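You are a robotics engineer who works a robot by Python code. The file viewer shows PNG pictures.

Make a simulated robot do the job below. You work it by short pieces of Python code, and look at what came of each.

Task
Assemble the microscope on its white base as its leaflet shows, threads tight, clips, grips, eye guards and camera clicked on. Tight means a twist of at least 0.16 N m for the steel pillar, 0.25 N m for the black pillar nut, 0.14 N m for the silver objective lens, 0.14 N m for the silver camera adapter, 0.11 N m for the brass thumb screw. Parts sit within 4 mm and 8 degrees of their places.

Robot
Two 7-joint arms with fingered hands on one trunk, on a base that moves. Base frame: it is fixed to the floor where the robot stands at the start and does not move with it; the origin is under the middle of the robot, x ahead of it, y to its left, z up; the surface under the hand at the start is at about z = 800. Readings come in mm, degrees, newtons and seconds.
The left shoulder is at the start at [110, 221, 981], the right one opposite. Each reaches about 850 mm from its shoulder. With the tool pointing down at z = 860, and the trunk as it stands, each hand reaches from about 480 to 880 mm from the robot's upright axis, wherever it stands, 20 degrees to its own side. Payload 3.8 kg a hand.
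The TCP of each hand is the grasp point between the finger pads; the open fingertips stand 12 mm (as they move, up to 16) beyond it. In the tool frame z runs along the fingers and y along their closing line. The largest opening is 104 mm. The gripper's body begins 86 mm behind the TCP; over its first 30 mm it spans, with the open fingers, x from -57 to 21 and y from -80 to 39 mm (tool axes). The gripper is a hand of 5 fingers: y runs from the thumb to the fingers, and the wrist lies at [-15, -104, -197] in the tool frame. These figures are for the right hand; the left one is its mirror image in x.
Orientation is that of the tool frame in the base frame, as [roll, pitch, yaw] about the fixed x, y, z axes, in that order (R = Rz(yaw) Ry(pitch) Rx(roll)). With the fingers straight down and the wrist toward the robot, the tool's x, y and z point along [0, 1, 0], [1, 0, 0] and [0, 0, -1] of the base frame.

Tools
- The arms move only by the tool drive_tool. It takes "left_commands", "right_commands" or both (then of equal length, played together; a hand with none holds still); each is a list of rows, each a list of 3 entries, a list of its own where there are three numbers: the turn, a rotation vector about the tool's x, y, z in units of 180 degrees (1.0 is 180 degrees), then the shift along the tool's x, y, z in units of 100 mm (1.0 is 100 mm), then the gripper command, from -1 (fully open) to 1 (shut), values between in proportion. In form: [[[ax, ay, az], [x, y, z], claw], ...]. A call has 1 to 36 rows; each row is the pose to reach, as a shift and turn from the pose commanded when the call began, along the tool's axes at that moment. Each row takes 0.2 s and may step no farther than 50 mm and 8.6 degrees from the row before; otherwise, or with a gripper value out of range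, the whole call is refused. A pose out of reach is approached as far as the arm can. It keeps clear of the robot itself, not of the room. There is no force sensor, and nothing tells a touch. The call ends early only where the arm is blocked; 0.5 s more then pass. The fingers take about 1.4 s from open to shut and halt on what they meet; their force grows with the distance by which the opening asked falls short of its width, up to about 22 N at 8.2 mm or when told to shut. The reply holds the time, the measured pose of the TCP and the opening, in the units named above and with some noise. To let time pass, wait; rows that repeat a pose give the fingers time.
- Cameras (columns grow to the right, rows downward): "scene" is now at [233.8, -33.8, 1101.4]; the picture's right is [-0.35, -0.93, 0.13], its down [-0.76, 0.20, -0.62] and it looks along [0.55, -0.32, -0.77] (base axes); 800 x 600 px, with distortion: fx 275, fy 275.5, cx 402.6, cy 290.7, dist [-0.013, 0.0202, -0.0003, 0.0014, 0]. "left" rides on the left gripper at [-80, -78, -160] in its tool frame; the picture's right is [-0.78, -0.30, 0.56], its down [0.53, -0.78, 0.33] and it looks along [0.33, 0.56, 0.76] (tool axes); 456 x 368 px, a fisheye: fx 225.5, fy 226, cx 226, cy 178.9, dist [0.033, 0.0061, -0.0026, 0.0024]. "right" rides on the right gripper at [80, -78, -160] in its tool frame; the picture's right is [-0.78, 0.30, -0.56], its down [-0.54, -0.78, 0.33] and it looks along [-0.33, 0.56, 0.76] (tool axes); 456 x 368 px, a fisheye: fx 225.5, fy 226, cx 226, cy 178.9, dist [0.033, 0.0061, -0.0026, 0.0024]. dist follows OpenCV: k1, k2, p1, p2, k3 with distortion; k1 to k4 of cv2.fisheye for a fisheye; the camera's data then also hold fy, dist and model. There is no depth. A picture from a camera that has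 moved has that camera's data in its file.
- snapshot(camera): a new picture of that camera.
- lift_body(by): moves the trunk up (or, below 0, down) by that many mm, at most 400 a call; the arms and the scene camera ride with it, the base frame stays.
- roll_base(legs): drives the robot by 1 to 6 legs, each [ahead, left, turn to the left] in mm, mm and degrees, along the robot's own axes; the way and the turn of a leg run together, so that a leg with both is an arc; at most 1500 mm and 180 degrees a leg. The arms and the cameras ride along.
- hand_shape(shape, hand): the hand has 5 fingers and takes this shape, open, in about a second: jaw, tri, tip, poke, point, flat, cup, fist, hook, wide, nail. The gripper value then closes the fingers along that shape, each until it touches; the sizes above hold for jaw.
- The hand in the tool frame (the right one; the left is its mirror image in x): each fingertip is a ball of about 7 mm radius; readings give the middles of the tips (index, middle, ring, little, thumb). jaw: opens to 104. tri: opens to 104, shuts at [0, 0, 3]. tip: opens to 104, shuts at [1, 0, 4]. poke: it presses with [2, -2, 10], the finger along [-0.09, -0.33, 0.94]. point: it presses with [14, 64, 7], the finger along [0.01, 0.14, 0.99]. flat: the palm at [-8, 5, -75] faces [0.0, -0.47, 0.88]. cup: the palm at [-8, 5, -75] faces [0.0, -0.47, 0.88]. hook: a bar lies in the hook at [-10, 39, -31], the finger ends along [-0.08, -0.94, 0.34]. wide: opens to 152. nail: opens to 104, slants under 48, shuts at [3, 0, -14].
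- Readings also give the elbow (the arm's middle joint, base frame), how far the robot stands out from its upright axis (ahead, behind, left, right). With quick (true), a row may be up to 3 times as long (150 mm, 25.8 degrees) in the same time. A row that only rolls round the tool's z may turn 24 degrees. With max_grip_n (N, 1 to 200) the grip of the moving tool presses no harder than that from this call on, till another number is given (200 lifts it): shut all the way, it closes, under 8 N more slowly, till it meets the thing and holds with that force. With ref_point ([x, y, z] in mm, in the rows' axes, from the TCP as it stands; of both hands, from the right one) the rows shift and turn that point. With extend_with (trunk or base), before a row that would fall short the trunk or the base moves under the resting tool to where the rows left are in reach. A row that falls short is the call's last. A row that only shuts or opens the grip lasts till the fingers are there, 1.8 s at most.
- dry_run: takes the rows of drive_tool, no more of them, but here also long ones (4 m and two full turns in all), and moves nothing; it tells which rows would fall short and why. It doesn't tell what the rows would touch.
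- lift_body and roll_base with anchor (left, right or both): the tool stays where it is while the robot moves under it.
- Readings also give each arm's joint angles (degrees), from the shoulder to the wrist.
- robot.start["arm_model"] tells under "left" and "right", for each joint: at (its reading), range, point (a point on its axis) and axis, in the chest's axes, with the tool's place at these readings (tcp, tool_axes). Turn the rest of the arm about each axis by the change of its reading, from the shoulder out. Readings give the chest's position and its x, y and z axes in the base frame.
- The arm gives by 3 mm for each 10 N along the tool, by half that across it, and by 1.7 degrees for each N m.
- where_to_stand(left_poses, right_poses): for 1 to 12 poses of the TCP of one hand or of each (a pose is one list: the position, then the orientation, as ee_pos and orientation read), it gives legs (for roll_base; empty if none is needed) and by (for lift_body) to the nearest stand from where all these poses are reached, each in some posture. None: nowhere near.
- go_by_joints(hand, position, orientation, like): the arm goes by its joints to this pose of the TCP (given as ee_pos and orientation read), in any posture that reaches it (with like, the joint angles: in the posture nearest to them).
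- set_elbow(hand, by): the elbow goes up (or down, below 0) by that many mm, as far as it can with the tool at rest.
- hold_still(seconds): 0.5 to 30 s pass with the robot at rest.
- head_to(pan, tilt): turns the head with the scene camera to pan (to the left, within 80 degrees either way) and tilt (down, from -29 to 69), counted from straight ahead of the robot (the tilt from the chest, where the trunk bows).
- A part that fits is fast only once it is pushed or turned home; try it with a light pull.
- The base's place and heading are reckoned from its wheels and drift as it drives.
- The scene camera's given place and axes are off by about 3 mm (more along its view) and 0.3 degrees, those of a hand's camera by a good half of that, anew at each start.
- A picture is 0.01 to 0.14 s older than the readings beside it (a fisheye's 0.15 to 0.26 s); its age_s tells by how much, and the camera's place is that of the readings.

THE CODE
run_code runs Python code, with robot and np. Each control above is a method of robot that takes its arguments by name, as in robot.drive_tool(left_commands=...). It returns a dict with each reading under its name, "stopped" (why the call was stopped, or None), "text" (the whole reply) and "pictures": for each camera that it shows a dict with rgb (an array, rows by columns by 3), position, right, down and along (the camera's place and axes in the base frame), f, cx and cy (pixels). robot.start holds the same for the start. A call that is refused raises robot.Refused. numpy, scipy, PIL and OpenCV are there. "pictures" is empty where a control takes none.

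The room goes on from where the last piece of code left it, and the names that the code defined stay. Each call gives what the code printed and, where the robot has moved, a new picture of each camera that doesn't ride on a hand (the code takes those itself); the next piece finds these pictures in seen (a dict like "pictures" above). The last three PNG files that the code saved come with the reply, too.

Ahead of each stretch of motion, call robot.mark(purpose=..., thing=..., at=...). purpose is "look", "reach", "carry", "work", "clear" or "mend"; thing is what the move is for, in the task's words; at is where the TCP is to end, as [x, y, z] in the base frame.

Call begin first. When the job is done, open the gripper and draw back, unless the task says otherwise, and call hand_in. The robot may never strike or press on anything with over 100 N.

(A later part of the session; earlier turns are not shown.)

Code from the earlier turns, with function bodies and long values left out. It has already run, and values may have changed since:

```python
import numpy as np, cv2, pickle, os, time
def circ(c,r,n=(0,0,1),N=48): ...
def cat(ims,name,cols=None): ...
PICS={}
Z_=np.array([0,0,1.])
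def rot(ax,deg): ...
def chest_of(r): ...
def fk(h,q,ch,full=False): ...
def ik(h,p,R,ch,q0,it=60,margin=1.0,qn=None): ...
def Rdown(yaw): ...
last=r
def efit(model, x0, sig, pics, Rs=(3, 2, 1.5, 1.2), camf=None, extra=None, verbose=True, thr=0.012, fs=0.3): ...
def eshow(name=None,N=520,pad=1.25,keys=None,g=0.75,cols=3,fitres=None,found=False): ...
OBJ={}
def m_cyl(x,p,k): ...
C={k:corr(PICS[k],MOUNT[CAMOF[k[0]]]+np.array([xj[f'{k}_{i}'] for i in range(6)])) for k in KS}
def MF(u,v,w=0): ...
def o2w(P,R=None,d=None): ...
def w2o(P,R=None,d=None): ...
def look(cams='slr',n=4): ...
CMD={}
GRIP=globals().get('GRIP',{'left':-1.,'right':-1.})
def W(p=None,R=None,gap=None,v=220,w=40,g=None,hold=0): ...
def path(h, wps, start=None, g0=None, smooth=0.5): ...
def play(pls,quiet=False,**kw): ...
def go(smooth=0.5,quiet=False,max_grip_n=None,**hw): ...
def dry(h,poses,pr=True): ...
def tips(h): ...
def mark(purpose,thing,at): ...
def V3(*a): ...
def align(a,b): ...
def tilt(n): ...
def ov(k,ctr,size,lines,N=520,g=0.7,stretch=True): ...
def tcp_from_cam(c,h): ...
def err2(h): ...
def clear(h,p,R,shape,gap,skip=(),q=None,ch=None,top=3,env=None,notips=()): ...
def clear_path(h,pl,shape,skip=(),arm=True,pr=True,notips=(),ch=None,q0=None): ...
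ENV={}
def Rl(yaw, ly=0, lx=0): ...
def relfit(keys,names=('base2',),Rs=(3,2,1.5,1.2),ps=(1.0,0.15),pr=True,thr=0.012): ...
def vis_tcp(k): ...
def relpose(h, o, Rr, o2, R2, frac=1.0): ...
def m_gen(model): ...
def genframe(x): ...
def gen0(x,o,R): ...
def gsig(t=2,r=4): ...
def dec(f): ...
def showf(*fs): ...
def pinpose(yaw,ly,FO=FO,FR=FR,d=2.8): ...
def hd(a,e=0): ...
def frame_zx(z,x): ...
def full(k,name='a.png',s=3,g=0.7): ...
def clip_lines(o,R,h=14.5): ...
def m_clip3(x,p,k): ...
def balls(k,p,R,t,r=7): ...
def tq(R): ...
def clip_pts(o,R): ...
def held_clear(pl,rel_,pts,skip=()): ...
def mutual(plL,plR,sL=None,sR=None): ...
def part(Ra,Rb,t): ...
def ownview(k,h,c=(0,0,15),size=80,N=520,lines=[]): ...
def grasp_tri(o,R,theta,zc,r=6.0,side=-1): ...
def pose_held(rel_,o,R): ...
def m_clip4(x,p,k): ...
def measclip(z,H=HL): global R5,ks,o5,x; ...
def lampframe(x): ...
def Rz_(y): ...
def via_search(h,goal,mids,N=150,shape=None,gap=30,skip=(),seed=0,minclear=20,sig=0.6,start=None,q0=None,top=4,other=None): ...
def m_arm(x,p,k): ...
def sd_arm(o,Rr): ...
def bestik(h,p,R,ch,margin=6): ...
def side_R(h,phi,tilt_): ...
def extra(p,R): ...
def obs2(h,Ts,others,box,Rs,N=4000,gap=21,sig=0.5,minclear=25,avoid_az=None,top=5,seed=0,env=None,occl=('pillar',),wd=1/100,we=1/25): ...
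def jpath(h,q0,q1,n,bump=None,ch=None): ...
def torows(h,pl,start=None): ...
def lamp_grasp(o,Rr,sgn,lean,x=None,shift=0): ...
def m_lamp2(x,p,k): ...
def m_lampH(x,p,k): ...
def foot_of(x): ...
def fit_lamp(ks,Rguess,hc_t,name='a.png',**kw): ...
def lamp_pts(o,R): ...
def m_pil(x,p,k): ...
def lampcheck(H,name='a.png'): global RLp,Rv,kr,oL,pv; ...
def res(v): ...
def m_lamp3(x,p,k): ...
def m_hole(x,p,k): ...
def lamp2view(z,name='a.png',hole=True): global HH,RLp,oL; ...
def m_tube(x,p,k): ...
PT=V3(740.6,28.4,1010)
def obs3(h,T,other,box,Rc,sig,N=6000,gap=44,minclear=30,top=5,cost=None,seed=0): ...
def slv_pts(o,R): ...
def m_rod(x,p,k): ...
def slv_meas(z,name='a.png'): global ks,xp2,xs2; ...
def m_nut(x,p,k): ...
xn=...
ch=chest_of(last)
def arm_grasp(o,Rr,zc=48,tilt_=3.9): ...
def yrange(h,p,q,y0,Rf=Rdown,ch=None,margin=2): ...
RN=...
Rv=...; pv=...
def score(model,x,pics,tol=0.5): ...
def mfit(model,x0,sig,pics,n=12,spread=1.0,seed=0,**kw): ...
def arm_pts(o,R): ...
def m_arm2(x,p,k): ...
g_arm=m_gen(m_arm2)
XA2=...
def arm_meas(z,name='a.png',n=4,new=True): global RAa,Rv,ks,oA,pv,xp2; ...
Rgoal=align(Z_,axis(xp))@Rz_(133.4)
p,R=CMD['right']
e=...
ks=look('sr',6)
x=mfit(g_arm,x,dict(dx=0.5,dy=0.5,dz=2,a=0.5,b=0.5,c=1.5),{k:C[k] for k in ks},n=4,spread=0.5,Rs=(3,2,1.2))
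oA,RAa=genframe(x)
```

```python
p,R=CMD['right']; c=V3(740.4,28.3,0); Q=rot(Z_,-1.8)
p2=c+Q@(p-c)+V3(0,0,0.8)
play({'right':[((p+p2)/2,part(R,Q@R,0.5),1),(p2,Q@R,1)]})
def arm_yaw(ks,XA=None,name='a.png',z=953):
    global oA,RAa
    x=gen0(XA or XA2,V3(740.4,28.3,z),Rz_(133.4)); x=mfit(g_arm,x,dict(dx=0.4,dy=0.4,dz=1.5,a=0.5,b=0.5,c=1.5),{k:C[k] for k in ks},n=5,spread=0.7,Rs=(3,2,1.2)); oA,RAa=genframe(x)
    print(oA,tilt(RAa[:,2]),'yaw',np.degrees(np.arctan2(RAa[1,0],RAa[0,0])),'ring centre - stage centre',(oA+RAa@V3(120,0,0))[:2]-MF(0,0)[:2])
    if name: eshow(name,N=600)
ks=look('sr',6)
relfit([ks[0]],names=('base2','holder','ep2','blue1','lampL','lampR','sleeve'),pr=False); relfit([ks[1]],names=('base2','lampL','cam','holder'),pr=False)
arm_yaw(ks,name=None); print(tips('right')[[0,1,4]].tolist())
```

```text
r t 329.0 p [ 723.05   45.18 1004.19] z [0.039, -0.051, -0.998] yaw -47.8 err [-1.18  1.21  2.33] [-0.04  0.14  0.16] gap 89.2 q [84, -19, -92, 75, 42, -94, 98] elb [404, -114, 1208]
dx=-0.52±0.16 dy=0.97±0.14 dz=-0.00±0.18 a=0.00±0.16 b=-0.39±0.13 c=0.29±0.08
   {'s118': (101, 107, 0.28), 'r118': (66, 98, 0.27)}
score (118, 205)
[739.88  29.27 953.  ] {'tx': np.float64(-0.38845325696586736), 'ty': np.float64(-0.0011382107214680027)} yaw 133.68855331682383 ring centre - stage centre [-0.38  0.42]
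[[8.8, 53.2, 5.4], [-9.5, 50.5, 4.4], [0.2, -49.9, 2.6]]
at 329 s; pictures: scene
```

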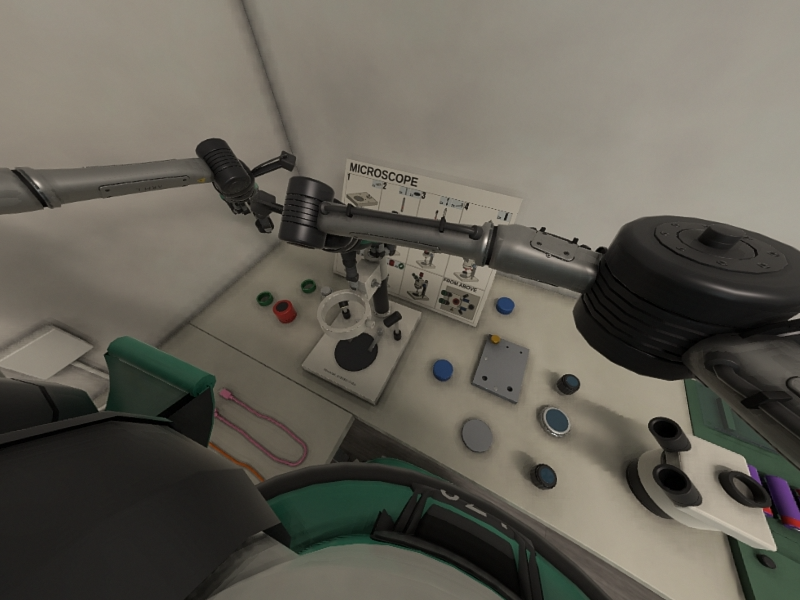

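```python
AO=V3(740.3,28.4,952.8); ENV['arm']=sd_arm(AO,Rz_(133.5))
print(OBJ['blue2'][1],OBJ['blue1'][1])
B2=V3(OBJ['blue2'][1]['x'],OBJ['blue2'][1]['y'],798); B1=V3(OBJ['blue1'][1]['x'],OBJ['blue1'][1]['y'],798)
p,R=CMD['right']; RB=Rdown(-55)
print(clear('right',B2+V3(0,0,16),RB,'tri',56,skip=('blue2','desk')))
wR=[W(p+V3(0,0,42),v=60),W(V3(660,-60,1050),part(R,RB,0.5),v=180),W(V3(625,-215,940),RB,v=200,gap=70),W(B2+V3(0,0,58),gap=58,v=130)]
plR=path('right',wR,g0=-1); a=clear_path('right',plR,'tri'); dry('right',plR+[(B2+V3(0,0,16),RB)])
# nut in the left hand
kl=look('l',6)[0]; pv,Rv=vis_tcp(kl); c0=pv+Rv@V3(-0.1,-0.8,3.4); n0=Rv@(RN.T@Z_)
g_cyl=m_gen(m_cyl)
x=efit(g_cyl,gen0(dict(xn),c0-n0*11.6,align(Z_,n0)),dict(gsig(0.7,1.5),c=0.01),{kl:C[kl]},Rs=(2.5,1.5,1.2)); o_,R_=genframe(x); NIN=(Rv.T@(o_-pv),Rv.T@R_[:,2]); print(NIN); eshow('a.png',N=350)
def pose_axis(rel_,c,n,R):
    R2=align(R@rel_[1],n)@R; return np.array(c,float)-R2@rel_[0],R2
pT,RT=pose_axis(NIN,V3(PT[0],PT[1],1029),Z_,Rl(130,0,4))
pl_,Rl_=CMD['left']
wL=[W(V3(930,190,1060),part(Rl_,RT,0.3),v=150),W(V3(790,75,1075),part(Rl_,RT,0.85),v=150),W(pT+V3(0,0,15),RT,v=110),W(pT,v=40)]
plL=path('left',wL); clear_path('left',plL,'tri'); 
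turn=[(V3(PT[0],PT[1],0)+rot(Z_,-a_)@(pT-V3(PT[0],PT[1],0))-V3(0,0,8),rot(Z_,-a_)@RT) for a_ in range(20,171,30)]
q=np.array(last['left_joint angles'])
for i,x_ in enumerate(plL+turn):
    q,e=ik('left',*w2o(*x_[:2]),ch,q)
    if i>=len(plL)-1: print(q.round(),round(e,1))
plL=[CMD['left']+(1.0,)]*5+plL; mutual(plL,plR)
```

```text
{'x': 647.2634861140564, 'y': -268.20561560716015, 'z': 798.1265127298617, 'h': 18.31512976758922, 'r': 20.56078572781232} {'x': 552.1466788375362, 'y': -45.90966329656151, 'z': 797.4619245221717, 'h': 18.06127760578568, 'r': 20.753439296033743}
[(22.3, 'leaflet', 'thumb'), (52.5, 'holder', 'thumb'), (57.8, 'wall', 'middle')]
right clear [(-1.1, 'leaflet', 'tipI', 12), (0.8, 'arm', 'tipT', 0), (12.2, 'pillar', 'index', 0), (32.4, 'blue2', 'tipM', 18), (45.0, 'desk', 'tipM', 18)] ik 0.1 rows 19
right dry: every row is in reach
dx=0.10±0.34 dy=1.91±0.31 dz=1.02±0.48 a=-1.04±1.03 b=-0.91±1.07 c=0.00±0.01
   {'l119': (19, 28, 0.16)}
(array([ 1.76, -1.12, 13.98]), array([ 0.02,  0.06, -1.  ]))
left clear [(9.4, 'pillar', 'tipT', 20), (19.8, 'arm', 'tipM', 20), (69.7, 'wall', 'little', 0), (81.6, 'sleeve', 'tipM', 20), (132.0, 'lampL', 'tipI', 20)] ik 0.1 rows 21
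[ 113.   33. -126.   76.  -48.  108.   26.] 0.0
[ 113.   31. -126.   80.  -57.  109.   12.] 0.0
[ 117.   31. -127.   91.  -72.  107.   -8.] 0.0
[ 121.   34. -128.  106.  -88.  101.  -26.] 0.0
[ 127.   41. -132.  120. -105.   92.  -45.] 0.0
[ 133.   53. -138.  131. -121.   78.  -68.] 0.0
[ 140.   68. -145.  134. -128.   58. -101.] 0.0
mutual (89.6, 0, (np.int64(90), np.int64(95)))
at 329 s; pictures: scene, a.png
```

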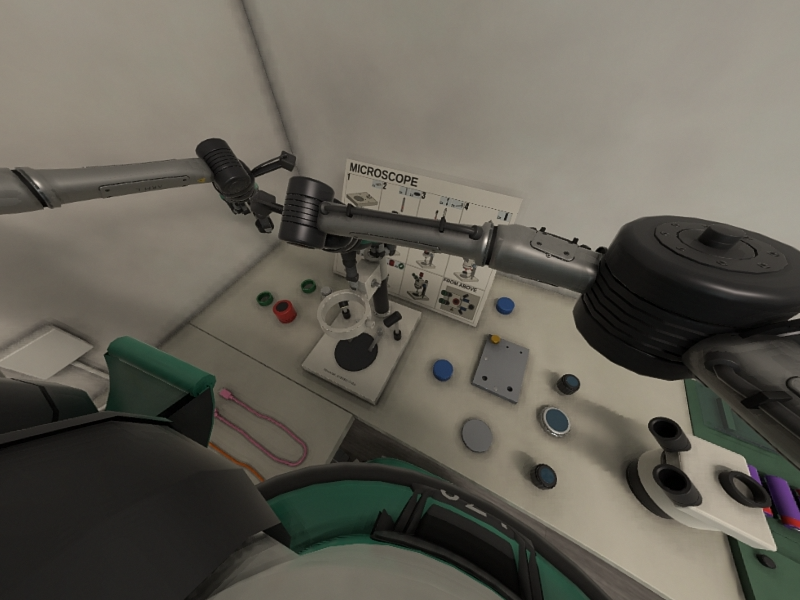

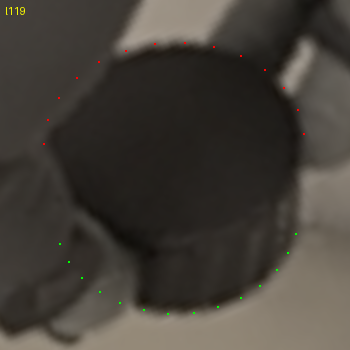

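```python
wR=[W(p+V3(0,0,42),v=60),W(V3(630,-50,1055),part(R,RB,0.5),v=180),W(V3(570,-235,960),RB,v=220,gap=62),W(B2+V3(-12,-6,75),gap=58,v=150),W(B2+V3(0,0,56),v=80)]
plR=path('right',wR,g0=-1); a=clear_path('right',plR[2:],'tri'); mutual(plL,plR)
if a[0][0]>18 or a[0][1] in ('arm','pillar'):
    mark('clear','focus arm',p+V3(0,0,42))
    play({'right':[(p+V3(0,0,0.8),R,1),(p+V3(0,0,0.8),R,-1)]}); print(tips('right')[[0,1,4]].tolist())
    mark('carry','pillar nut',pT)
    play({'left':plL,'right':plR})
    ks=look('slr',6)
    relfit([ks[0]],names=('base2','holder','ep2','blue1','lampL','lampR','sleeve'))
    cat([ov(k,PT+V3(-5,5,20),120,[circ(PT+V3(0,0,19),18.8),circ(PT+V3(0,0,36.7),18.8),circ(PT+V3(0,0,3),22.3)],N=600) for k in ks[:2]],'a.png'); cat([full(k,None,2) for k in ks[1:]],'b.png')
```

```text
right clear [(7.6, 'arm', 'tipT', 0), (22.1, 'pillar', 'index', 0), (23.1, 'leaflet', 'thumb', 17), (30.6, 'blue2', 'tipM', 17), (43.0, 'desk', 'tipM', 17)] ik 0.0 rows 18
mutual (89.6, 0, (np.int64(90), np.int64(95)))
r t 334.9 p [ 724.85   44.19 1002.59] z [0.038, -0.05, -0.998] yaw -47.8 err [ 0.62  0.22 -0.07] [0.03 0.21 0.16] gap 94.9 q [84, -19, -92, 74, 42, -94, 97] elb [402, -109, 1208]
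[[9.4, 59.6, 3.0], [-7.8, 59.0, 3.7], [-0.3, -59.9, 0.8]]
l t 341.2 p [ 740.73   28.88 1040.99] z [-0.058, 0.026, -0.998] yaw 129.6 err [-1.23 -1.09 -1.99] [-0.25  0.34 -0.29] gap 29.5 q [112, 34, -124, 76, -49, 109, 26] elb [705, 238, 1320]
r t 341.2 p [ 647.71 -266.52  854.69] z [-0.002, 0.0, -1.0] yaw -55.0 err [0.44 1.68 0.69] [0.02 0.14 0.01] gap 58.6 q [75, 21, -99, 79, 37, -66, 88] elb [270, -261, 1159]
s120 [ 0.65  0.69  0.36  0.06 -0.07  0.04] n 344 / 413 med 0.16
at 341 s; pictures: scene, a.png, b.png
```

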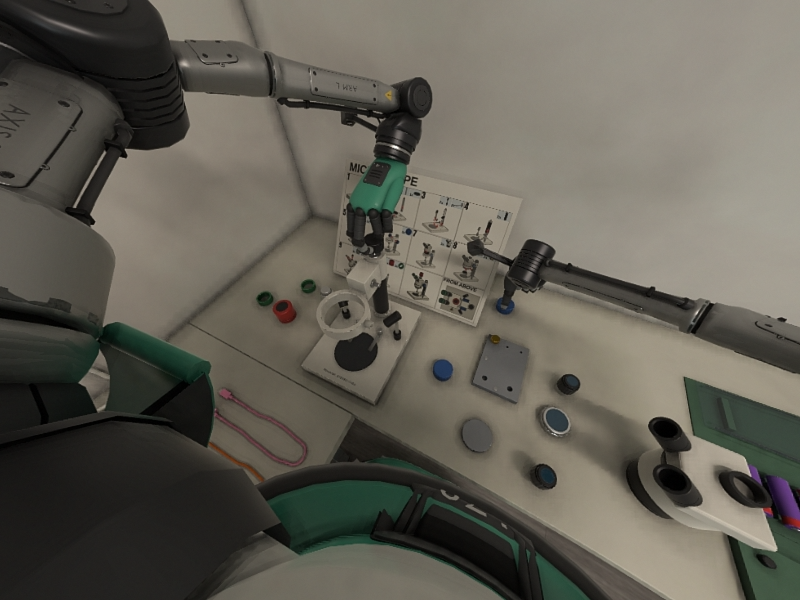

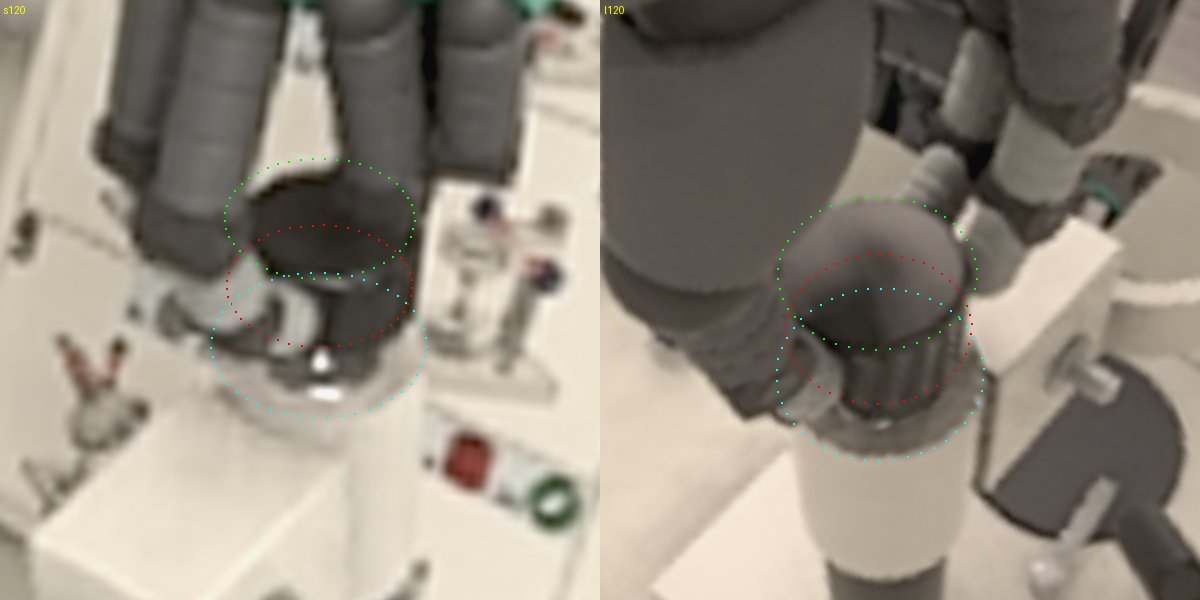

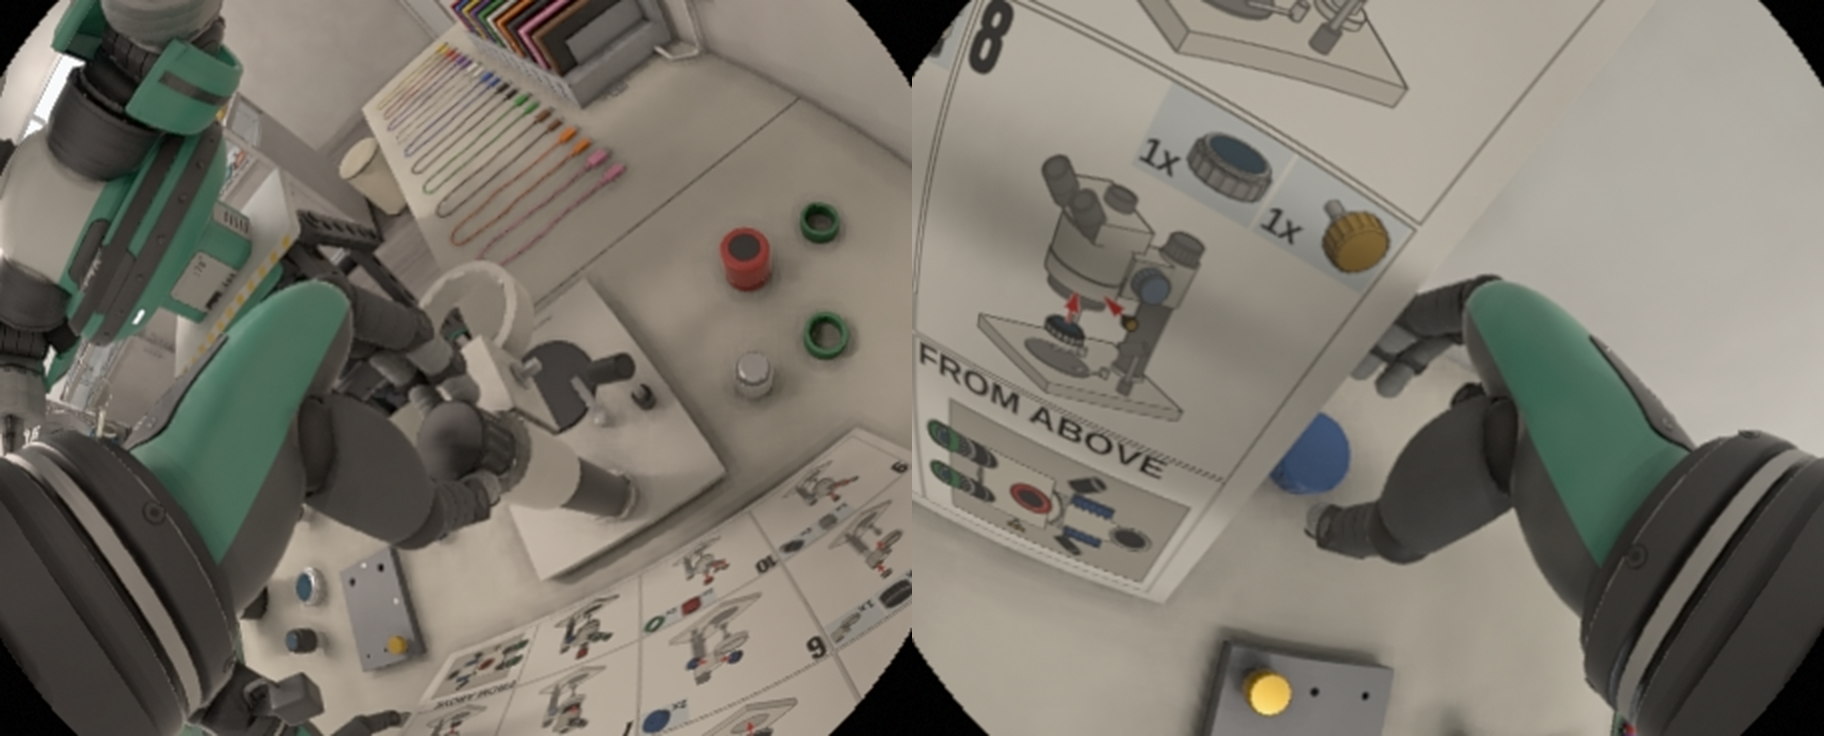

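```python
import time
for n in ['look','relfit','efit','mfit','eshow','oshow','m_cyl','g_cyl','m_rod','pose_axis','stroke','turn_rows','roll_rows','torows','play','go','path','W','steps','grasp_tri','tri_fit']:
    try:
        print('#####',n); showf(globals()[n])
    except Exception as e: print('ERR',n,e)
```

```text
k=next(sig.items())#0; s=#1; if_false(i)>232; >234; @232; @234; MAP_ADD; >156; @244; (((rng.normal()*s)*spread)+0); s=sig.items(); xi=s(*k,{}+x0[k]); x=efit(*(model,xi,sig,pics),{'verbose',False}+kw); s=score(model,x,pics); if_none(best)>354; if_true(s[0]>best[0][0])>354; >90; @354; best=(s,x); >90; @364; {}; kw['Rs']=(1.5, 1.2, 1); x=efit(*(model,best[1],sig,pics),{}+kw); print('score',best[0]); return x; dict; s=(x0); k=range(n); PUSH_EXC_INFO; CHECK_EXC_MATCH; if_false(Exception)>496; POP_EXCEPT; e=None; DELETE_FAST; >90; e=None; DELETE_FAST; @496; POP_EXCEPT 

##### eshow
eshow (name=None, N=520, pad=1.25, keys=None, g=0.75, cols=3, fitres=None, found=False) :: if_true(fitres)>50; fitres; @50; model=efit.last#0; x=#1; pics=#2; camf=#3; M=#4; ims=[]; if_true(keys)>84; keys; @84; @86; k=next(pics); c=camf(x,k); E=model(x,c,k); @170; e=next(E); app e[0]; >170; @190; E; P=np.vstack([]); d=(P-c['position']); d=(d/=np.linalg.norm(d,axis=1,keepdims=True)); ctr=((P.max(0)+P.min(0))/2); a=unit((ctr-c['position'])); fov=max(((2*np.degrees(np.arccos((d@a).min())))*pad),6); @580; e=next(E); app e[0]; >580; @600; E; q=vcam(c,ctr,fov,N,g=g,lines=[]); ImageDraw.Draw(q['im']).text((5, 5),k,fill=(255, 255, 0)); ims.append(q['im']); >86; @738; pics; if_false(name)>818; cat(ims,name,min(cols,len(ims))); @818; return ims 

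##### oshow
oshow (model, x, pics, name=None, **kw) :: return eshow(*(name),{'fitres',(model,x,pics,{return pics[k]},None)}+kw) 

##### m_cyl
m_cyl (x, p, k) :: n=axis(x); c=np.array([x['x'],x['y'],x['z']]); h=x['h']; r=x['r']; E=[e_circ(p,(c+(n*h)),r,n,arc='far'),e_circ(p,c,r,n,arc='near')]; ns=int(x.get('ns',4)); if_false(ns)>308; E.append(e_sil(p,(c+(n*2)),(c+(n*(h-2))),r,N=ns)); @308; return E 

##### g_cyl
m (x, p, k) :: o0=x['F']#0; R0=#1; R=(Rot.from_rotvec(np.radians([x['a'],x['b'],x['c']])).as_matrix()@R0); o=(o0+V3(x['dx'],x['dy'],x['dz'])); pl=dict(p,position=(R.T@(p['position']-o))); E=model(dict(x,x=0,y=0,z=0,yaw=0,tx=0,ty=0),pl,k); @320; P=next(E)#0; T=#1; app (((P@R.T)+o),(T@R.T)); >320; @396; E; return [] 

##### m_rod
m_rod (x, p, k) :: on={return x.get((s+k),x.get((s+k[0]),x.get(s,d)))}; n=axis(x); c=V3(x['x'],x['y'],x['z']); E=[]; a=on('rng')#0; b=#1; if_false(b>a)>252; E.append(e_sil(p,(c+(n*a)),(c+(n*b)),x['r'],N=int(on('N',14)),side=on('side',(1, -1)))); @252; if_false(on('bot',0))>354; E.append(e_circ(p,c,x['r'],n,arc=on('botarc',(-55, 55)),N=14)); @354; if_false(on('top',0))>474; E.append(e_circ(p,(c+(n*x['h'])),x['r'],n,arc=on('toparc','far'),N=20)); @474; if_false(on('bore',0))>580; E.append(e_circ(p,(c+(n*x['h'])),x['ri'],n,N=16)); @580; return E 

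##### pose_axis
pose_axis (rel_, c, n, R) :: R2=(align((R@rel_[1]),n)@R); return ((np.array(c,float)-(R2@rel_[0])),R2) 

##### stroke
stroke (h, p, R_hi, deg, gap_open, adv=0.0, force=None, quiet=True, step=21, gshut=1.0) :: p0=CMD[h]#0; R0=#1; go_=g_of(gap_open); back=-(np.degrees(np.arctan2((R0.T@R_hi)[(0, 1)],(R0.T@R_hi)[(0, 0)]))%360); if_false(back<-300)>222; back=(back+=360); @222; if_false(abs((GRIP[h]-go_))>0.001)>282; >284; @282; @284; rows=[]; if_false(abs(back)>0.01)>448; @356; f=next(ramp(back,(step+2))); app ((p0+((p-p0)*f)),(rot(R0[(:,2)],(back*f))@R0),go_); >356; @434; ramp(back,(step+2)); rows=(rows+=[]); @448; rows=(rows+=([(p,R_hi,gshut)]+roll_rows(p,R_hi,deg,gshut,adv,step))); if_not_none(force)>526; return play(*({h,rows}),{'quiet',quiet}+{}); @526; return ?(*?,[(p0,R0,go_)]+dict(max_grip_n=force)) 

##### turn_rows
turn_rows (start, c, n, deg, adv=0, g=1.0, step=8.3) :: p=start#0; R=#1; c=np.array(c,float); n=unit(n); out=[]; @110; f=next(ramp(deg,step)); Q=rot(n,(deg*f)); out.append((((c+(Q@(p-c)))+((n*adv)*f)),(Q@R),g)); >110; @220; ramp(deg,step); return out 

##### roll_rows
roll_rows (p, R, deg, g, adv=0, step=21) :: z=R[(:,2)]; @52; f=next(ramp(deg,step)); app ((p+((z*adv)*f)),(rot(z,(deg*f))@R),g); >52; @116; ramp(deg,step); return [] 

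##### torows
torows (h, pl, start=None) :: if_true(start)>36; start; @36; p0=CMD[h]#0; R0=#1; rows=[]; prev=np.zeros(3); @92; p=next(pl)#0; R=#1; g=#2; rv=rvec((R0.T@R)); n=np.linalg.norm(rv); if_false(n>1e-06)>424; alt=(rv*(1-((2*np.pi)/n))); if_false(np.linalg.norm((alt-prev))<np.linalg.norm((rv-prev)))>424; rv=alt; @424; prev=rv; rows.append([(rv/np.pi).tolist(),((R0.T@(p-p0))/100).tolist(),float(np.clip(g,-1,1))]); >92; @658; pl; return rows 

##### play
play (pls, quiet=False, **kw) :: n={@10; v=next(.0); YIELD_VALUE; len(v); >10; @46; .0; return None; CALL_INTRINSIC_1}(pls.values()()); @110; h=next(pls.items())#0; v=#1; MAP_ADD; >110; @172; (v+([v[-1]]*(n-len(v)))); pls=h; h=pls.items(); v={}; nch=int(np.ceil((n/36))); cuts=np.linspace(0,n,(nch+1)).round().astype(int); @400; i0=next(zip(cuts[:-1],cuts[1:]))#0; i1=#1; @454; h=next(pls.items())#0; v=#1; MAP_ADD; >454; @502; torows(h,v[i0:i1]); args=(h+'_commands'); h=pls.items(); v={}; r=upd(robot.drive_tool(*(),{}+args+kw)); @610; h=next(pls.items())#0; v=#1; CMD[h]=v[(i1-1)][:2]; GRIP[h]=v[(i1-1)][2]; >610; @692; pls.items(); if_true(r['stopped'])>720; >400; @720; @724; h=next(pls); st(h); >724; @756; pls; sync(list(pls)); h; return False; @804; v; if_true(quiet)>862; @826; h=next(pls); st(h); >826; @858; pls; @862; return True; h; v=max; h=v; zip(cuts[:-1],cuts[1:]) 

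##### go
go (smooth=0.5, quiet=False, max_grip_n=None, **hw) :: if_not_none(max_grip_n)>12; >28; @12; @28; kw=dict(max_grip_n=max_grip_n); @84; h=next(hw.items())#0; w=#1; MAP_ADD; >84; @120; path(h,w,smooth=smooth); w={}; h=hw.items(); return h(*(h),{'quiet',quiet}+kw); play; h={} 

##### path
path (h, wps, start=None, g0=None, smooth=0.5) :: if_true(start)>36; start; @36; p=CMD[h]#0; R=#1; if_not_none(g0)>66; >68; @66; @68; g=g0; T=[0]; Ps=[p]; Rs=[R]; Gs=[g]; @92; w=next(wps); if_not_none(w['p'])>116; >124; @116; @124; p2=w['p']; if_not_none(w['R'])>140; >148; @140; @148; R2=w['R']; if_not_none(w['g'])>164; >172; @164; @172; g2=w['g']; dt=max((np.linalg.norm((p2-p))/w['v']),(np.degrees(np.linalg.norm(rvec((R2@R.T))))/w['w']),(abs((g2-g))*0.7),0.001); T.append((T[-1]+dt)); Ps.append(p2); Rs.append(R2); Gs.append(g2); if_false(w['hold'])>776; T.append((T[-1]+w['hold'])); Ps.append(p2); Rs.append(R2); Gs.append(g2); @776; g=g2; R=R2; p=p2; >92; @790; g; T=np.array(T); Ps=np.array(Ps); sl=Slerp(T,Rot.from_matrix(np.array(Rs))); tot=(T[-1]+smooth); n=max(1,int(np.ceil(((tot/0.2)-1e-06)))); out=[]; @1120; i=next(range(1,(n+1))); tt=np.clip((((i*tot)/n)-np.linspace(0,smooth,9)),0,T[-1]); @1300; k=next(range(3)); app np.interp(tt,T,Ps[(:,k)]).mean(); >1300; @1396; range(3); pp=np.array([]); out.append((pp,sl(tt).mean().as_matrix(),float(np.interp(tt,T,Gs).mean()))); >1120; @1612; range(1,(n+1)); out[-1]=(p,R,g); return out; p; k=wps 

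##### W
W (p=None, R=None, gap=None, v=220, w=40, g=None, hold=0) :: if_not_none(p)>22; >72; @22; @72; if_none(g)>82; >112; @82; if_not_none(gap)>92; >112; @92; @112; return R(p=g,R=None,g=g_of(gap),v=v,w=w,hold=hold) 

##### steps
steps (h, d, n, names=('base2',), stop=None) :: out=[]; @28; i=next(range(n)); p=CMD[h]#0; R=#1; play({h,[((p+d),R,GRIP[h])]},quiet=True); pv=vz(h,names)#0; k=#1; @194; q=next(err2(h)); app q[0]; >194; @212; err2(h); e=np.mean([],0); print('  cmd',CMD[h][0],'vis',pv,'give',(pv-CMD[h][0]),'read',e); out.append((CMD[h][0],pv,k)); if_true(stop)>390; >28; @390; if_true(stop((pv-CMD[h][0])))>446; >28; @446; range(n); return out; @452; return out 

##### grasp_tri
grasp_tri (o, R, theta, zc, r=6.0, side=-1) :: z=(side*R[(:,2)]); y=-(rot(z,theta)@R[(:,0)]); Rt=Ryz(y,z); Q=align(z,-Z_); g_=tri_fit((Q@Rt),r)#0; off=#1; dz=#2; return (((o+(R[(:,2)]*zc))+(Q.T@off)),Rt,g_) 

##### tri_fit
tri_fit (R, r=5.5) :: f={g=v#0; ox=#1; oy=#2; hy=((g/2)+7); B=((np.array([(8.7,hy,4.2),(-8.7,hy,4),(0,(-hy-1),3)])@R.T)+V3(ox,oy,0)); return (np.hypot(B[(:,0)],B[(:,1)])-(r+7))}; g=least_squares(f,[(2*r),0,0]).x#0; ox=#1; oy=#2; hy=((g/2)+7); B=(np.array([(8.7,hy,4.2),(-8.7,hy,4),(0,(-hy-1),3)])@R.T); return (g,V3(ox,oy,-B[(:,2)].mean()),(B[(:,2)]-B[(:,2)].mean()))
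at 341 s; pictures: none, as the robot has not moved
```

```python
for n in ['look','relfit','efit','vcam','ov','circ','seg','e_circ','e_sil','axis','vz','vis_tcp','err2','st','tw','arm_yaw']:
    try:
        print('#####',n); showf(globals()[n])
    except Exception as e: print('ERR',n,e)
print(ks, NIN, CMD, GRIP)
```

```text
np.abs(r)<0.6); CAL[k]=(P[good],q[good],nr[good]); if_true(pr)>642; >8; @642; print(k,np.array(list(x.values())),'n',int(good.sum()),'/',len(P),'med',round(float(np.median(np.abs(r[w>0]))),2)); >8; @958; range(6); return None; i; i=range(6); {}; keys; e={} 

##### efit
efit (model, x0, sig, pics, Rs=(3, 2, 1.5, 1.2), camf=None, extra=None, verbose=True, thr=0.012, fs=0.3) :: @44; k=next(x0); if_true(sig.get(k,0)>0)>96; >44; @96; app k; >44; @104; x0; free=[]; @158; k=next(free); app x0[k]; >158; @178; free; v0=np.array([],float); @250; k=next(free); app sig[k]; >250; @268; free; sg=np.array([],float); mk={return {}+x0+dict(zip(free,v))}; if_true(camf)>338; camf; @338; camf={return pics[k]}; pts={c=camf(x,k); E=model(x,c,k); @84; e=next(E); app e[0]; >84; @102; E; @162; e=next(E); app e[1]; >162; @180; E; return (c,np.vstack([]),np.vstack([]))}; v=v0.copy(); @390; k=next(pics); prep(pics[k]); >390; @428; pics; @436; R=next(Rs); x=mk(v); M={}; @466; k=next(pics); c=pts(x,k)#0; P=#1; T=#2; uv=proj(c,P); t=(proj(c,(P+(0.2*T)))-uv); t=(t/=(np.linalg.norm(t,axis=1,keepdims=True)+1e-12)); nr=np.stack([t[(:,1)],-t[(:,0)]],1); d=find_edges(pics[k],uv,nr,R,thr)#0; w=#1; M[k]=((uv+(d[(:,None)]*nr)),nr,w); >466; @798; pics; rs={x=mk(v); o={}; @28; k=next(pics); c=pts(x,k)#0; P=#1; T=#2; q=M[k]#0; nr=#1; w=#2; o[k]=(((proj(c,P)-q)*nr).sum(1)*w); >28; @150; pics; if_false(per)>172; return o; @172; r=np.concatenate(list(o.values())); f=max(fs,(R/5)); r=(((np.sign(r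)*f)*np.sqrt(np.log1p(((r/f)**2))))/0.3); if_false(extra)>516; return np.r_[(r,((v-v0)/sg),extra(x))]; @516; return ?[(?,?,[])]}; s=least_squares(rs,v,x_scale=np.minimum(sg,1),max_nfev=15); v=s.x; >436; @926; Rs; x=mk(v); sd=np.sqrt(np.diag(np.linalg.pinv((s.jac.T@s.jac)))); if_false(verbose)>1634; ' '.join({@12; k=next(.0)#0; e=#1; FORMAT_SIMPLE; FORMAT_WITH_SPEC; FORMAT_WITH_SPEC; BUILD_STRING; YIELD_VALUE; '.2f'; >12; @60; e; return None; CALL_INTRINSIC_1}(zip(free,sd)())); o=rs(v,True); @1300; k=next(o); if_false(M[k][2]>0.any())>1606; >1608; @1606; @1608; MAP_ADD; >1300; @1616; (len(o[k]),round(float(np.median(np.abs(o[k][M[k][2]>0]))),2),None); {}(o,int(M[k][2]>0.sum())); @1634; STORE_ATTR; return x; (model,x,pics,camf,M); '  '; k=print; print; k=efit 

##### vcam
vcam (p, target, fov=20, N=800, name=None, g=1.0, gain=1.0, lines=None, up=(0, 0, 1)) :: a=(np.array(target,float)-p['position']); a=(a/=np.linalg.norm(a)); r=np.cross(a,up); r=(r/=np.linalg.norm(r)); d=np.cross(a,r); f=((N/2)/np.tan(np.radians((fov/2)))); u=np.meshgrid((np.arange(N)-(N/2)),(np.arange(N)-(N/2)))#0; v=#1; P=(((p['position']+(a*f))+(u[(Ellipsis, None)]*r))+(v[(Ellipsis, None)]*d)); m=proj(p,P).astype(np.float32); img=np.clip(cv2.remap(p['rgb'].astype(np.float32),m[(Ellipsis, 0)],m[(Ellipsis, 1)],cv2.INTER_CUBIC),0,255); q=dict(rgb=img,position=p['position'],right=r,down=d,along=a,f=f,fy=f,cx=(N/2),cy=(N/2),dist=np.zeros(5),model='radial'); im=Image.fromarray(gam(img,g,gain)); if_none(lines)>1302; dr=ImageDraw.Draw(im); cols=[]+((255, 0, 0), (0, 255, 0), (0, 255, 255), (255, 0, 255), (255, 255, 0), (255, 128, 0)); @1112; i=next(enumerate(lines))#0; L=#1; @1198; X=next(proj(q,np.asarray(L,float)))#0; Y=#1; dr.rectangle([(X-0.5),(Y-0.5),(X+0.5),(Y+0.5)],fill=cols[(i%6)]); >1198; @1290; proj(q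,np.asarray(L,float)); >1112; @1298; enumerate(lines); @1302; if_false(name)>1350; im.save(name); @1350; q['im']=im; return q 

##### ov
ov (k, ctr, size, lines, N=520, g=0.7, stretch=True) :: q=vcam(C[k],ctr,np.degrees((size/np.linalg.norm((C[k]['position']-ctr)))),N); a=q['rgb']; if_false(stretch)>332; lo=np.percentile(a,[0.3,99.7])#0; hi=#1; a=(((np.clip(((a-lo)/((hi-lo)+1e-06)),0,1)**g)*235)+10); >354; @332; a=gam(a,g); @354; im=Image.fromarray(a.astype(np.uint8)); dr=ImageDraw.Draw(im); cols=[]+((255, 0, 0), (0, 255, 0), (0, 255, 255), (255, 0, 255), (255, 255, 0), (255, 128, 0)); @526; i=next(enumerate(lines))#0; L=#1; @608; X=next(proj(q,np.asarray(L,float)))#0; Y=#1; dr.rectangle([(X-0.5),(Y-0.5),(X+0.5),(Y+0.5)],fill=cols[(i%6)]); >608; @698; proj(q,np.asarray(L,float)); >526; @706; enumerate(lines); dr.text((4, 4),k,fill=(255, 255, 0)); q['im']=im; ov.q[k]=q; return im 

##### circ
circ (c, r, n=(0, 0, 1), N=48) :: n=np.array(n,float); n=(n/=np.linalg.norm(n)); if_false(abs(n[0])<0.9)>200; >206; @200; @206; a=n([]+(1, 0, 0),[]+(0, 1, 0)); a=(a/=np.linalg.norm(a)); b=np.cross(n,a); t=np.linspace(0,(2*np.pi),N,endpoint=False)[(:,None)]; return (np.array(c,float)+(r*((np.cos(t)*a)+(np.sin(t)*b)))) 

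##### seg
seg (a, b, N=30) :: return np.linspace(np.array(a,float),np.array(b,float),N) 

##### e_circ
e_circ (p, c, r, n=(0, 0, 1), arc=None, N=28) :: n=unit(n); c=np.asarray(c,float); v=(p['position']-c); a=(v-(n*(v@n))); d=np.linalg.norm(a); a=(a/d); b=np.cross(n,a); lim=np.degrees(np.arccos(min(0.95,(r/max(d,1e-06))))); if_not_none(arc)>398; t=np.linspace(0,360,N,endpoint=False); >626; @398; if_false(arc=='near')>478; t=np.linspace((-lim+8),(lim-8),(N//2)); >626; @478; if_false(arc=='far')>562; t=np.linspace((lim+8),((360-lim)-8),(N//2)); >626; @562; t=np.linspace(arc[0],arc[1],(N//2)); @626; t=np.radians(t)[(:,None)]; return ((c+(r*((np.cos(t)*a)+(np.sin(t)*b)))),((-np.sin(t)*a)+(np.cos(t)*b))) 

##### e_sil
e_sil (p, c0, c1, r, N=10, side=(1, -1), r1=None) :: c0=np.asarray(c0,float); c1=np.asarray(c1,float); n=unit((c1-c0)); v=(p['position']-c0); a=(v-(n*(v@n))); d=np.linalg.norm(a); a=(a/=d); b=np.cross(n,a); if_not_none(r1)>286; >288; @286; @288; cs=min(0.98,(r/d)); sn=np.sqrt((1-(cs*cs))); @414; s=next(side); app np.linspace((c0+(r*((cs*a)+((s*sn)*b)))),(c1+(r1*((cs*a)+((s*sn)*b)))),N); >414; @530; side; P=np.vstack([]); return (P,np.tile(n,(len(P),1))); r 

##### axis
axis (x) :: return unit([np.tan(np.radians(x.get('tx',0))),np.tan(np.radians(x.get('ty',0))),1]) 

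##### vz
vz (h, names=('base2',), n=2) :: k=look(h[0],n=n)[0]; relfit([k],names=names,pr=False); p=vis_tcp(k)#0; R=#1; return (p,k) 

##### vis_tcp
vis_tcp (k) :: h=CAMOF[k[0]]; m=MOUNT[h]; Rc=orth(Rm(C[k])).T; Rn=(Rc@Rot.from_rotvec(np.radians(m[3:])).as_matrix().T); pn=(C[k]['position']-(Rn@m[:3])); R=(Rn@R_CT[h].T); return ((pn-(R@P_CT[h])),R) 

##### err2
err2 (h) :: pp=snap(h); p=o2w(*tcp_from_cam(pp,h))#0; R=#1; e2=((p-CMD[h][0]),np.degrees(rvec((R@CMD[h][1].T)))); t=o2w(*fk(h,last[(h+'_joint angles')],chest_of(last)))#0; Rf=#1; e3=((t-CMD[h][0]),np.degrees(rvec((Rf@CMD[h][1].T)))); return (err(h),e2,e3) 

##### st
st (h) :: p=meas(h)#0; R=#1; e=err(h); print(h[0],'t',last['t'],'p',p,'z',R[(:,2)].round(3).tolist(),('yaw %.1f'%yaw_of(R)),'err',e[0],e[1],'gap',last[(h+'_finger_gap')],'q',np.round(last[(h+'_joint angles')]).astype(int).tolist(),'elb',np.round(last[(h+'_elbow')]).astype(int).tolist()); return None 

##### tw
tw (h) :: z=CMD[h][1][(:,2)]; e=err2(h); t=tips(h); @140; q=next(e); app (-q[1]@z); >140; @166; e; @228; q=next(e); app q[0]; >228; @246; e; print('   lag deg',np.array([]),'pos',np.mean([],0),'gap',last[(h+'_finger_gap')],'tips',t[[]+(0, 1, 4)].ravel()); @384; q=next(e); app (-q[1]@z); >384; @410; e; return np.mean([]) 

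##### arm_yaw
arm_yaw (ks, XA=None, name='a.png', z=953) :: if_true(XA)>40; XA; @40; x=gen0(XA2,V3(740.4,28.3,z),Rz_(133.4)); @156; k=next(ks); MAP_ADD; >156; @184; C[k]; k=ks; x=x(dict(dx=0.4,dy=0.4,dz=1.5,a=0.5,b=0.5,c=1.5),k,{},k,n=5,spread=0.7,Rs=(3, 2, 1.2)); oA=genframe(x)#0; RAa=#1; print(oA,tilt(RAa[(:,2)]),'yaw',np.degrees(np.arctan2(RAa[(1, 0)],RAa[(0, 0)])),'ring centre - stage centre',((oA+(RAa@V3(120,0,0)))[:2]-MF(0,0)[:2])); if_false(name)>542; eshow(name,N=600); return None; @542; return None; mfit; k=g_arm 

['s120', 'l120', 'r120'] (array([ 1.76, -1.12, 13.98]), array([ 0.02,  0.06, -1.  ])) {'left': (array([ 741.96,   29.96, 1042.98]), array([[-0.77, -0.64, -0.05],
       [-0.64,  0.77,  0.03],
       [ 0.02,  0.06, -1.  ]])), 'right': (array([ 647.26, -268.21,  854.  ]), array([[ 0.82,  0.57,  0.  ],
       [ 0.57, -0.82,  0.  ],
       [ 0.  ,  0.  , -1.  ]]))} {'left': 1.0, 'right': -0.11538461538461542}
at 341 s; pictures: none, as the robot has not moved
```

```python
p,R=CMD['left']
cN=p+R@NIN[0]; nN=R@NIN[1]
print(cN,nN)
PTx=V3(740.6,28.4,1010)
L=[circ(cN,18.8,nN),circ(cN+nN*17.7,18.8,nN),circ(V3(740.4,28.3,1013),22.3),circ(V3(740.6,28.4,1024),5)]
ims=[ov(k,V3(740.6,28.4,1028),110,L,N=640) for k in ks]
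cat(ims,'a.png',3)
ims=[ov(k,V3(740.6,28.4,1028),110,[],N=640) for k in ks]
cat(ims,'b.png',3)
for k in ks: print(k,C[k]['position'],np.linalg.norm(C[k]['position']-cN))
```

```text
[ 740.6   28.4 1029. ] [-0. -0.  1.]
s120 [ 351.37  110.98 1374.26] 526.8089405596821
l120 [ 863.19   15.97 1194.07] 205.98629028969867
r120 [ 665.64 -158.18 1013.45] 201.670897384373
at 341 s; pictures: a.png, b.png
```

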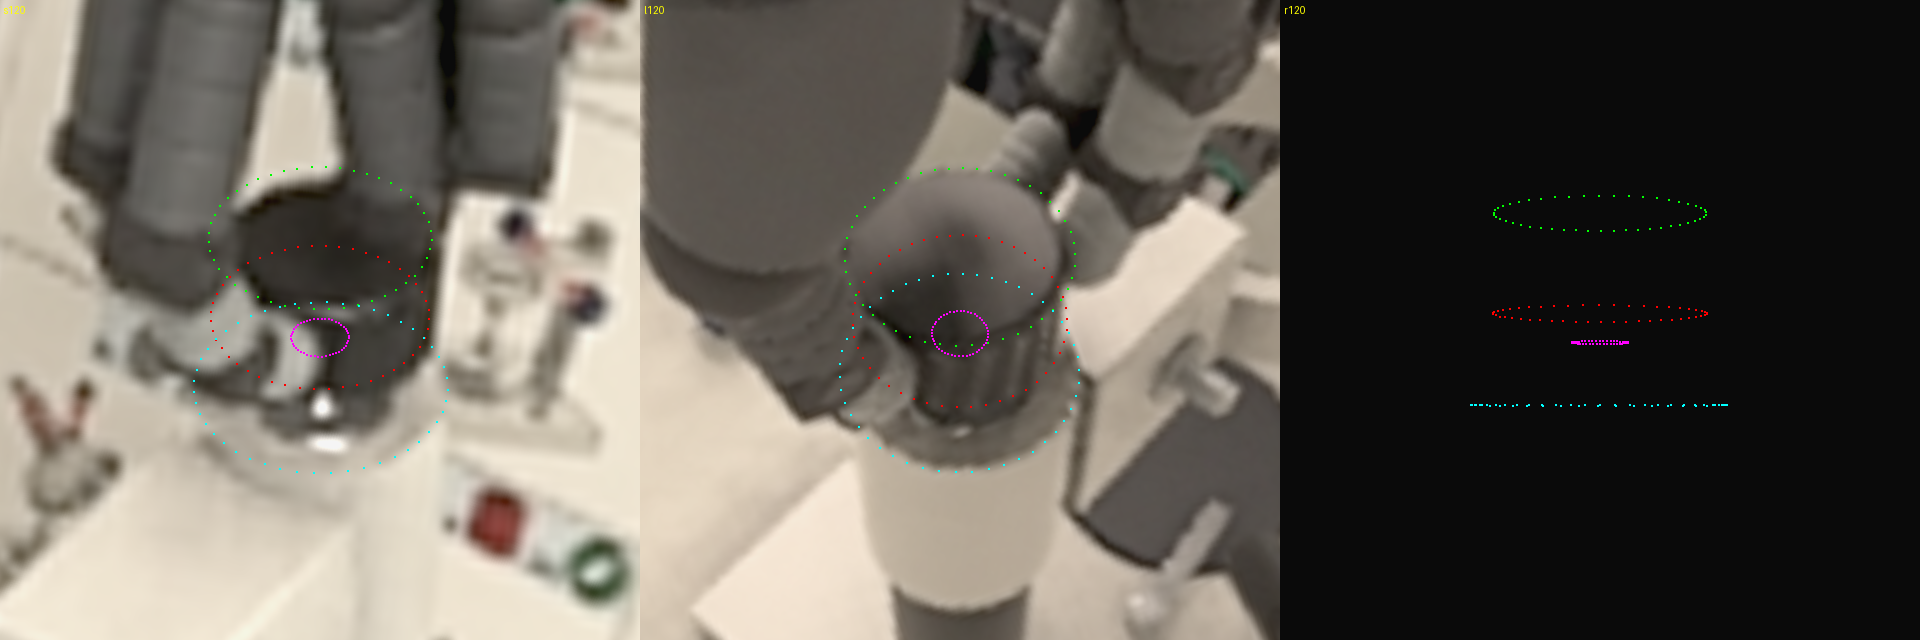

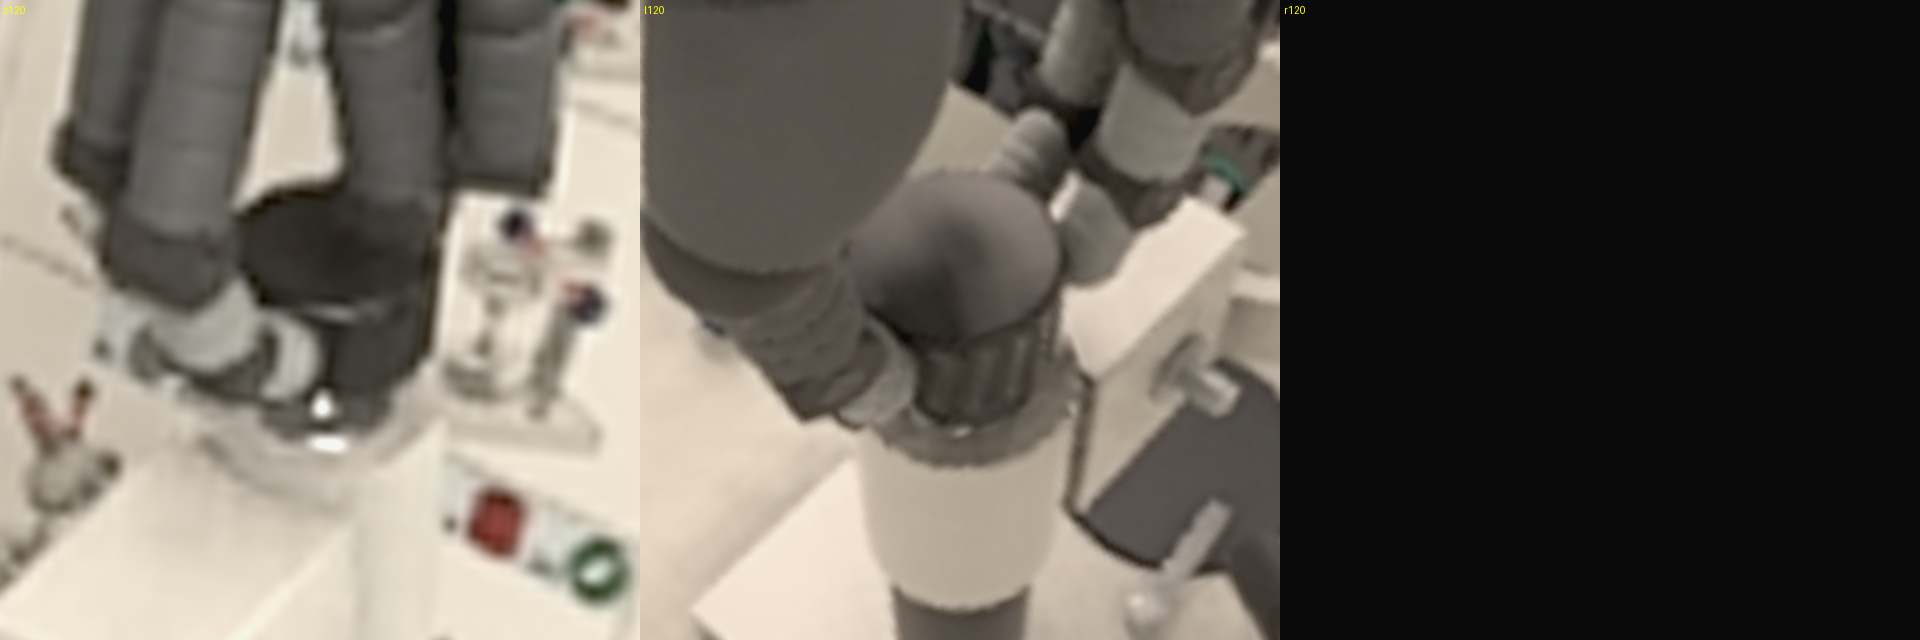

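```python
showf(relfit); showf(mfit); showf(look)
print(OBJ.keys())
ims=[ov(k,V3(740.6,28.4,1028),70,[],N=800) for k in ks[:2]]
cat(ims,'b.png',2)
```

```text
relfit (keys, names=('base2',), Rs=(3, 2, 1.5, 1.2), ps=(1.0, 0.15), pr=True, thr=0.012) :: @8; k=next(keys); c0=wcam(k); @70; i=next(range(6)); FORMAT_SIMPLE; BUILD_STRING; MAP_ADD; >70; @92; 0.0; x0=i; i='m'; @132; i=next(range(6)); FORMAT_SIMPLE; BUILD_STRING; MAP_ADD; >132; @164; ps[(i//3)]; sg=i; i='m'; cf={@78; i=next(range(6)); FORMAT_SIMPLE; BUILD_STRING; app 'm'[i]; >78; @102; x; i=[]; return c0(np.array,i(range(6))); corr}; mw=m_world(names); x=efit(mw,x0,sg,{k,PICS[k]},Rs=Rs,camf=cf,verbose=False,thr=thr); C[k]=cf(x,k); q=efit.last[4][k]#0; nr=#1; w=#2; @402; e=next(mw(x,C[k],k)); app e[0]; >402; @422; mw(x,C[k],k); P=np.vstack([]); r=((proj(C[k],P)-q)*nr).sum(1); good=(w>0.3&np.abs(r)<0.6); CAL[k]=(P[good],q[good],nr[good]); if_true(pr)>642; >8; @642; print(k,np.array(list(x.values())),'n',int(good.sum()),'/',len(P),'med',round(float(np.median(np.abs(r[w>0]))),2)); >8; @958; range(6); return None; i; i=range(6); {}; keys; e={} 

mfit (model, x0, sig, pics, n=12, spread=1.0, seed=0, **kw) :: rng=np.random.default_rng(seed); best=None; @90; i=next(range(n)); @156; k=next(sig.items())#0; s=#1; if_false(i)>232; >234; @232; @234; MAP_ADD; >156; @244; (((rng.normal()*s)*spread)+0); s=sig.items(); xi=s(*k,{}+x0[k]); x=efit(*(model,xi,sig,pics),{'verbose',False}+kw); s=score(model,x,pics); if_none(best)>354; if_true(s[0]>best[0][0])>354; >90; @354; best=(s,x); >90; @364; {}; kw['Rs']=(1.5, 1.2, 1); x=efit(*(model,best[1],sig,pics),{}+kw); print('score',best[0]); return x; dict; s=(x0); k=range(n); PUSH_EXC_INFO; CHECK_EXC_MATCH; if_false(Exception)>496; POP_EXCEPT; e=None; DELETE_FAST; >90; e=None; DELETE_FAST;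 @496; POP_EXCEPT 

look (cams='slr', n=4) :: CNT[0]=(CNT[0]+=1); ks=[]; @44; c=next(cams); FORMAT_SIMPLE; FORMAT_SIMPLE; BUILD_STRING; k=CNT[0]; p=snap(CAMOF[c],k,n=n); p['dr']=dict(DR); @198; q=next(last.items())#0; v=#1; if_true(q not in ('pictures', 'text'))>224; >198; @224; MAP_ADD; >198; @232; v; v={}; q=last.items(); p['read']=q; C[k]=wcam(k); ks.append(k); >44; @324; q; return ks; c; q=cams 

dict_keys(['pillar', 'blue1', 'blue2', 'cam', 'base', 'base2', 'holder', 'screw', 'ep2', 'head', 'lampL', 'lampR', 'sleeve'])
at 341 s; pictures: b.png
```

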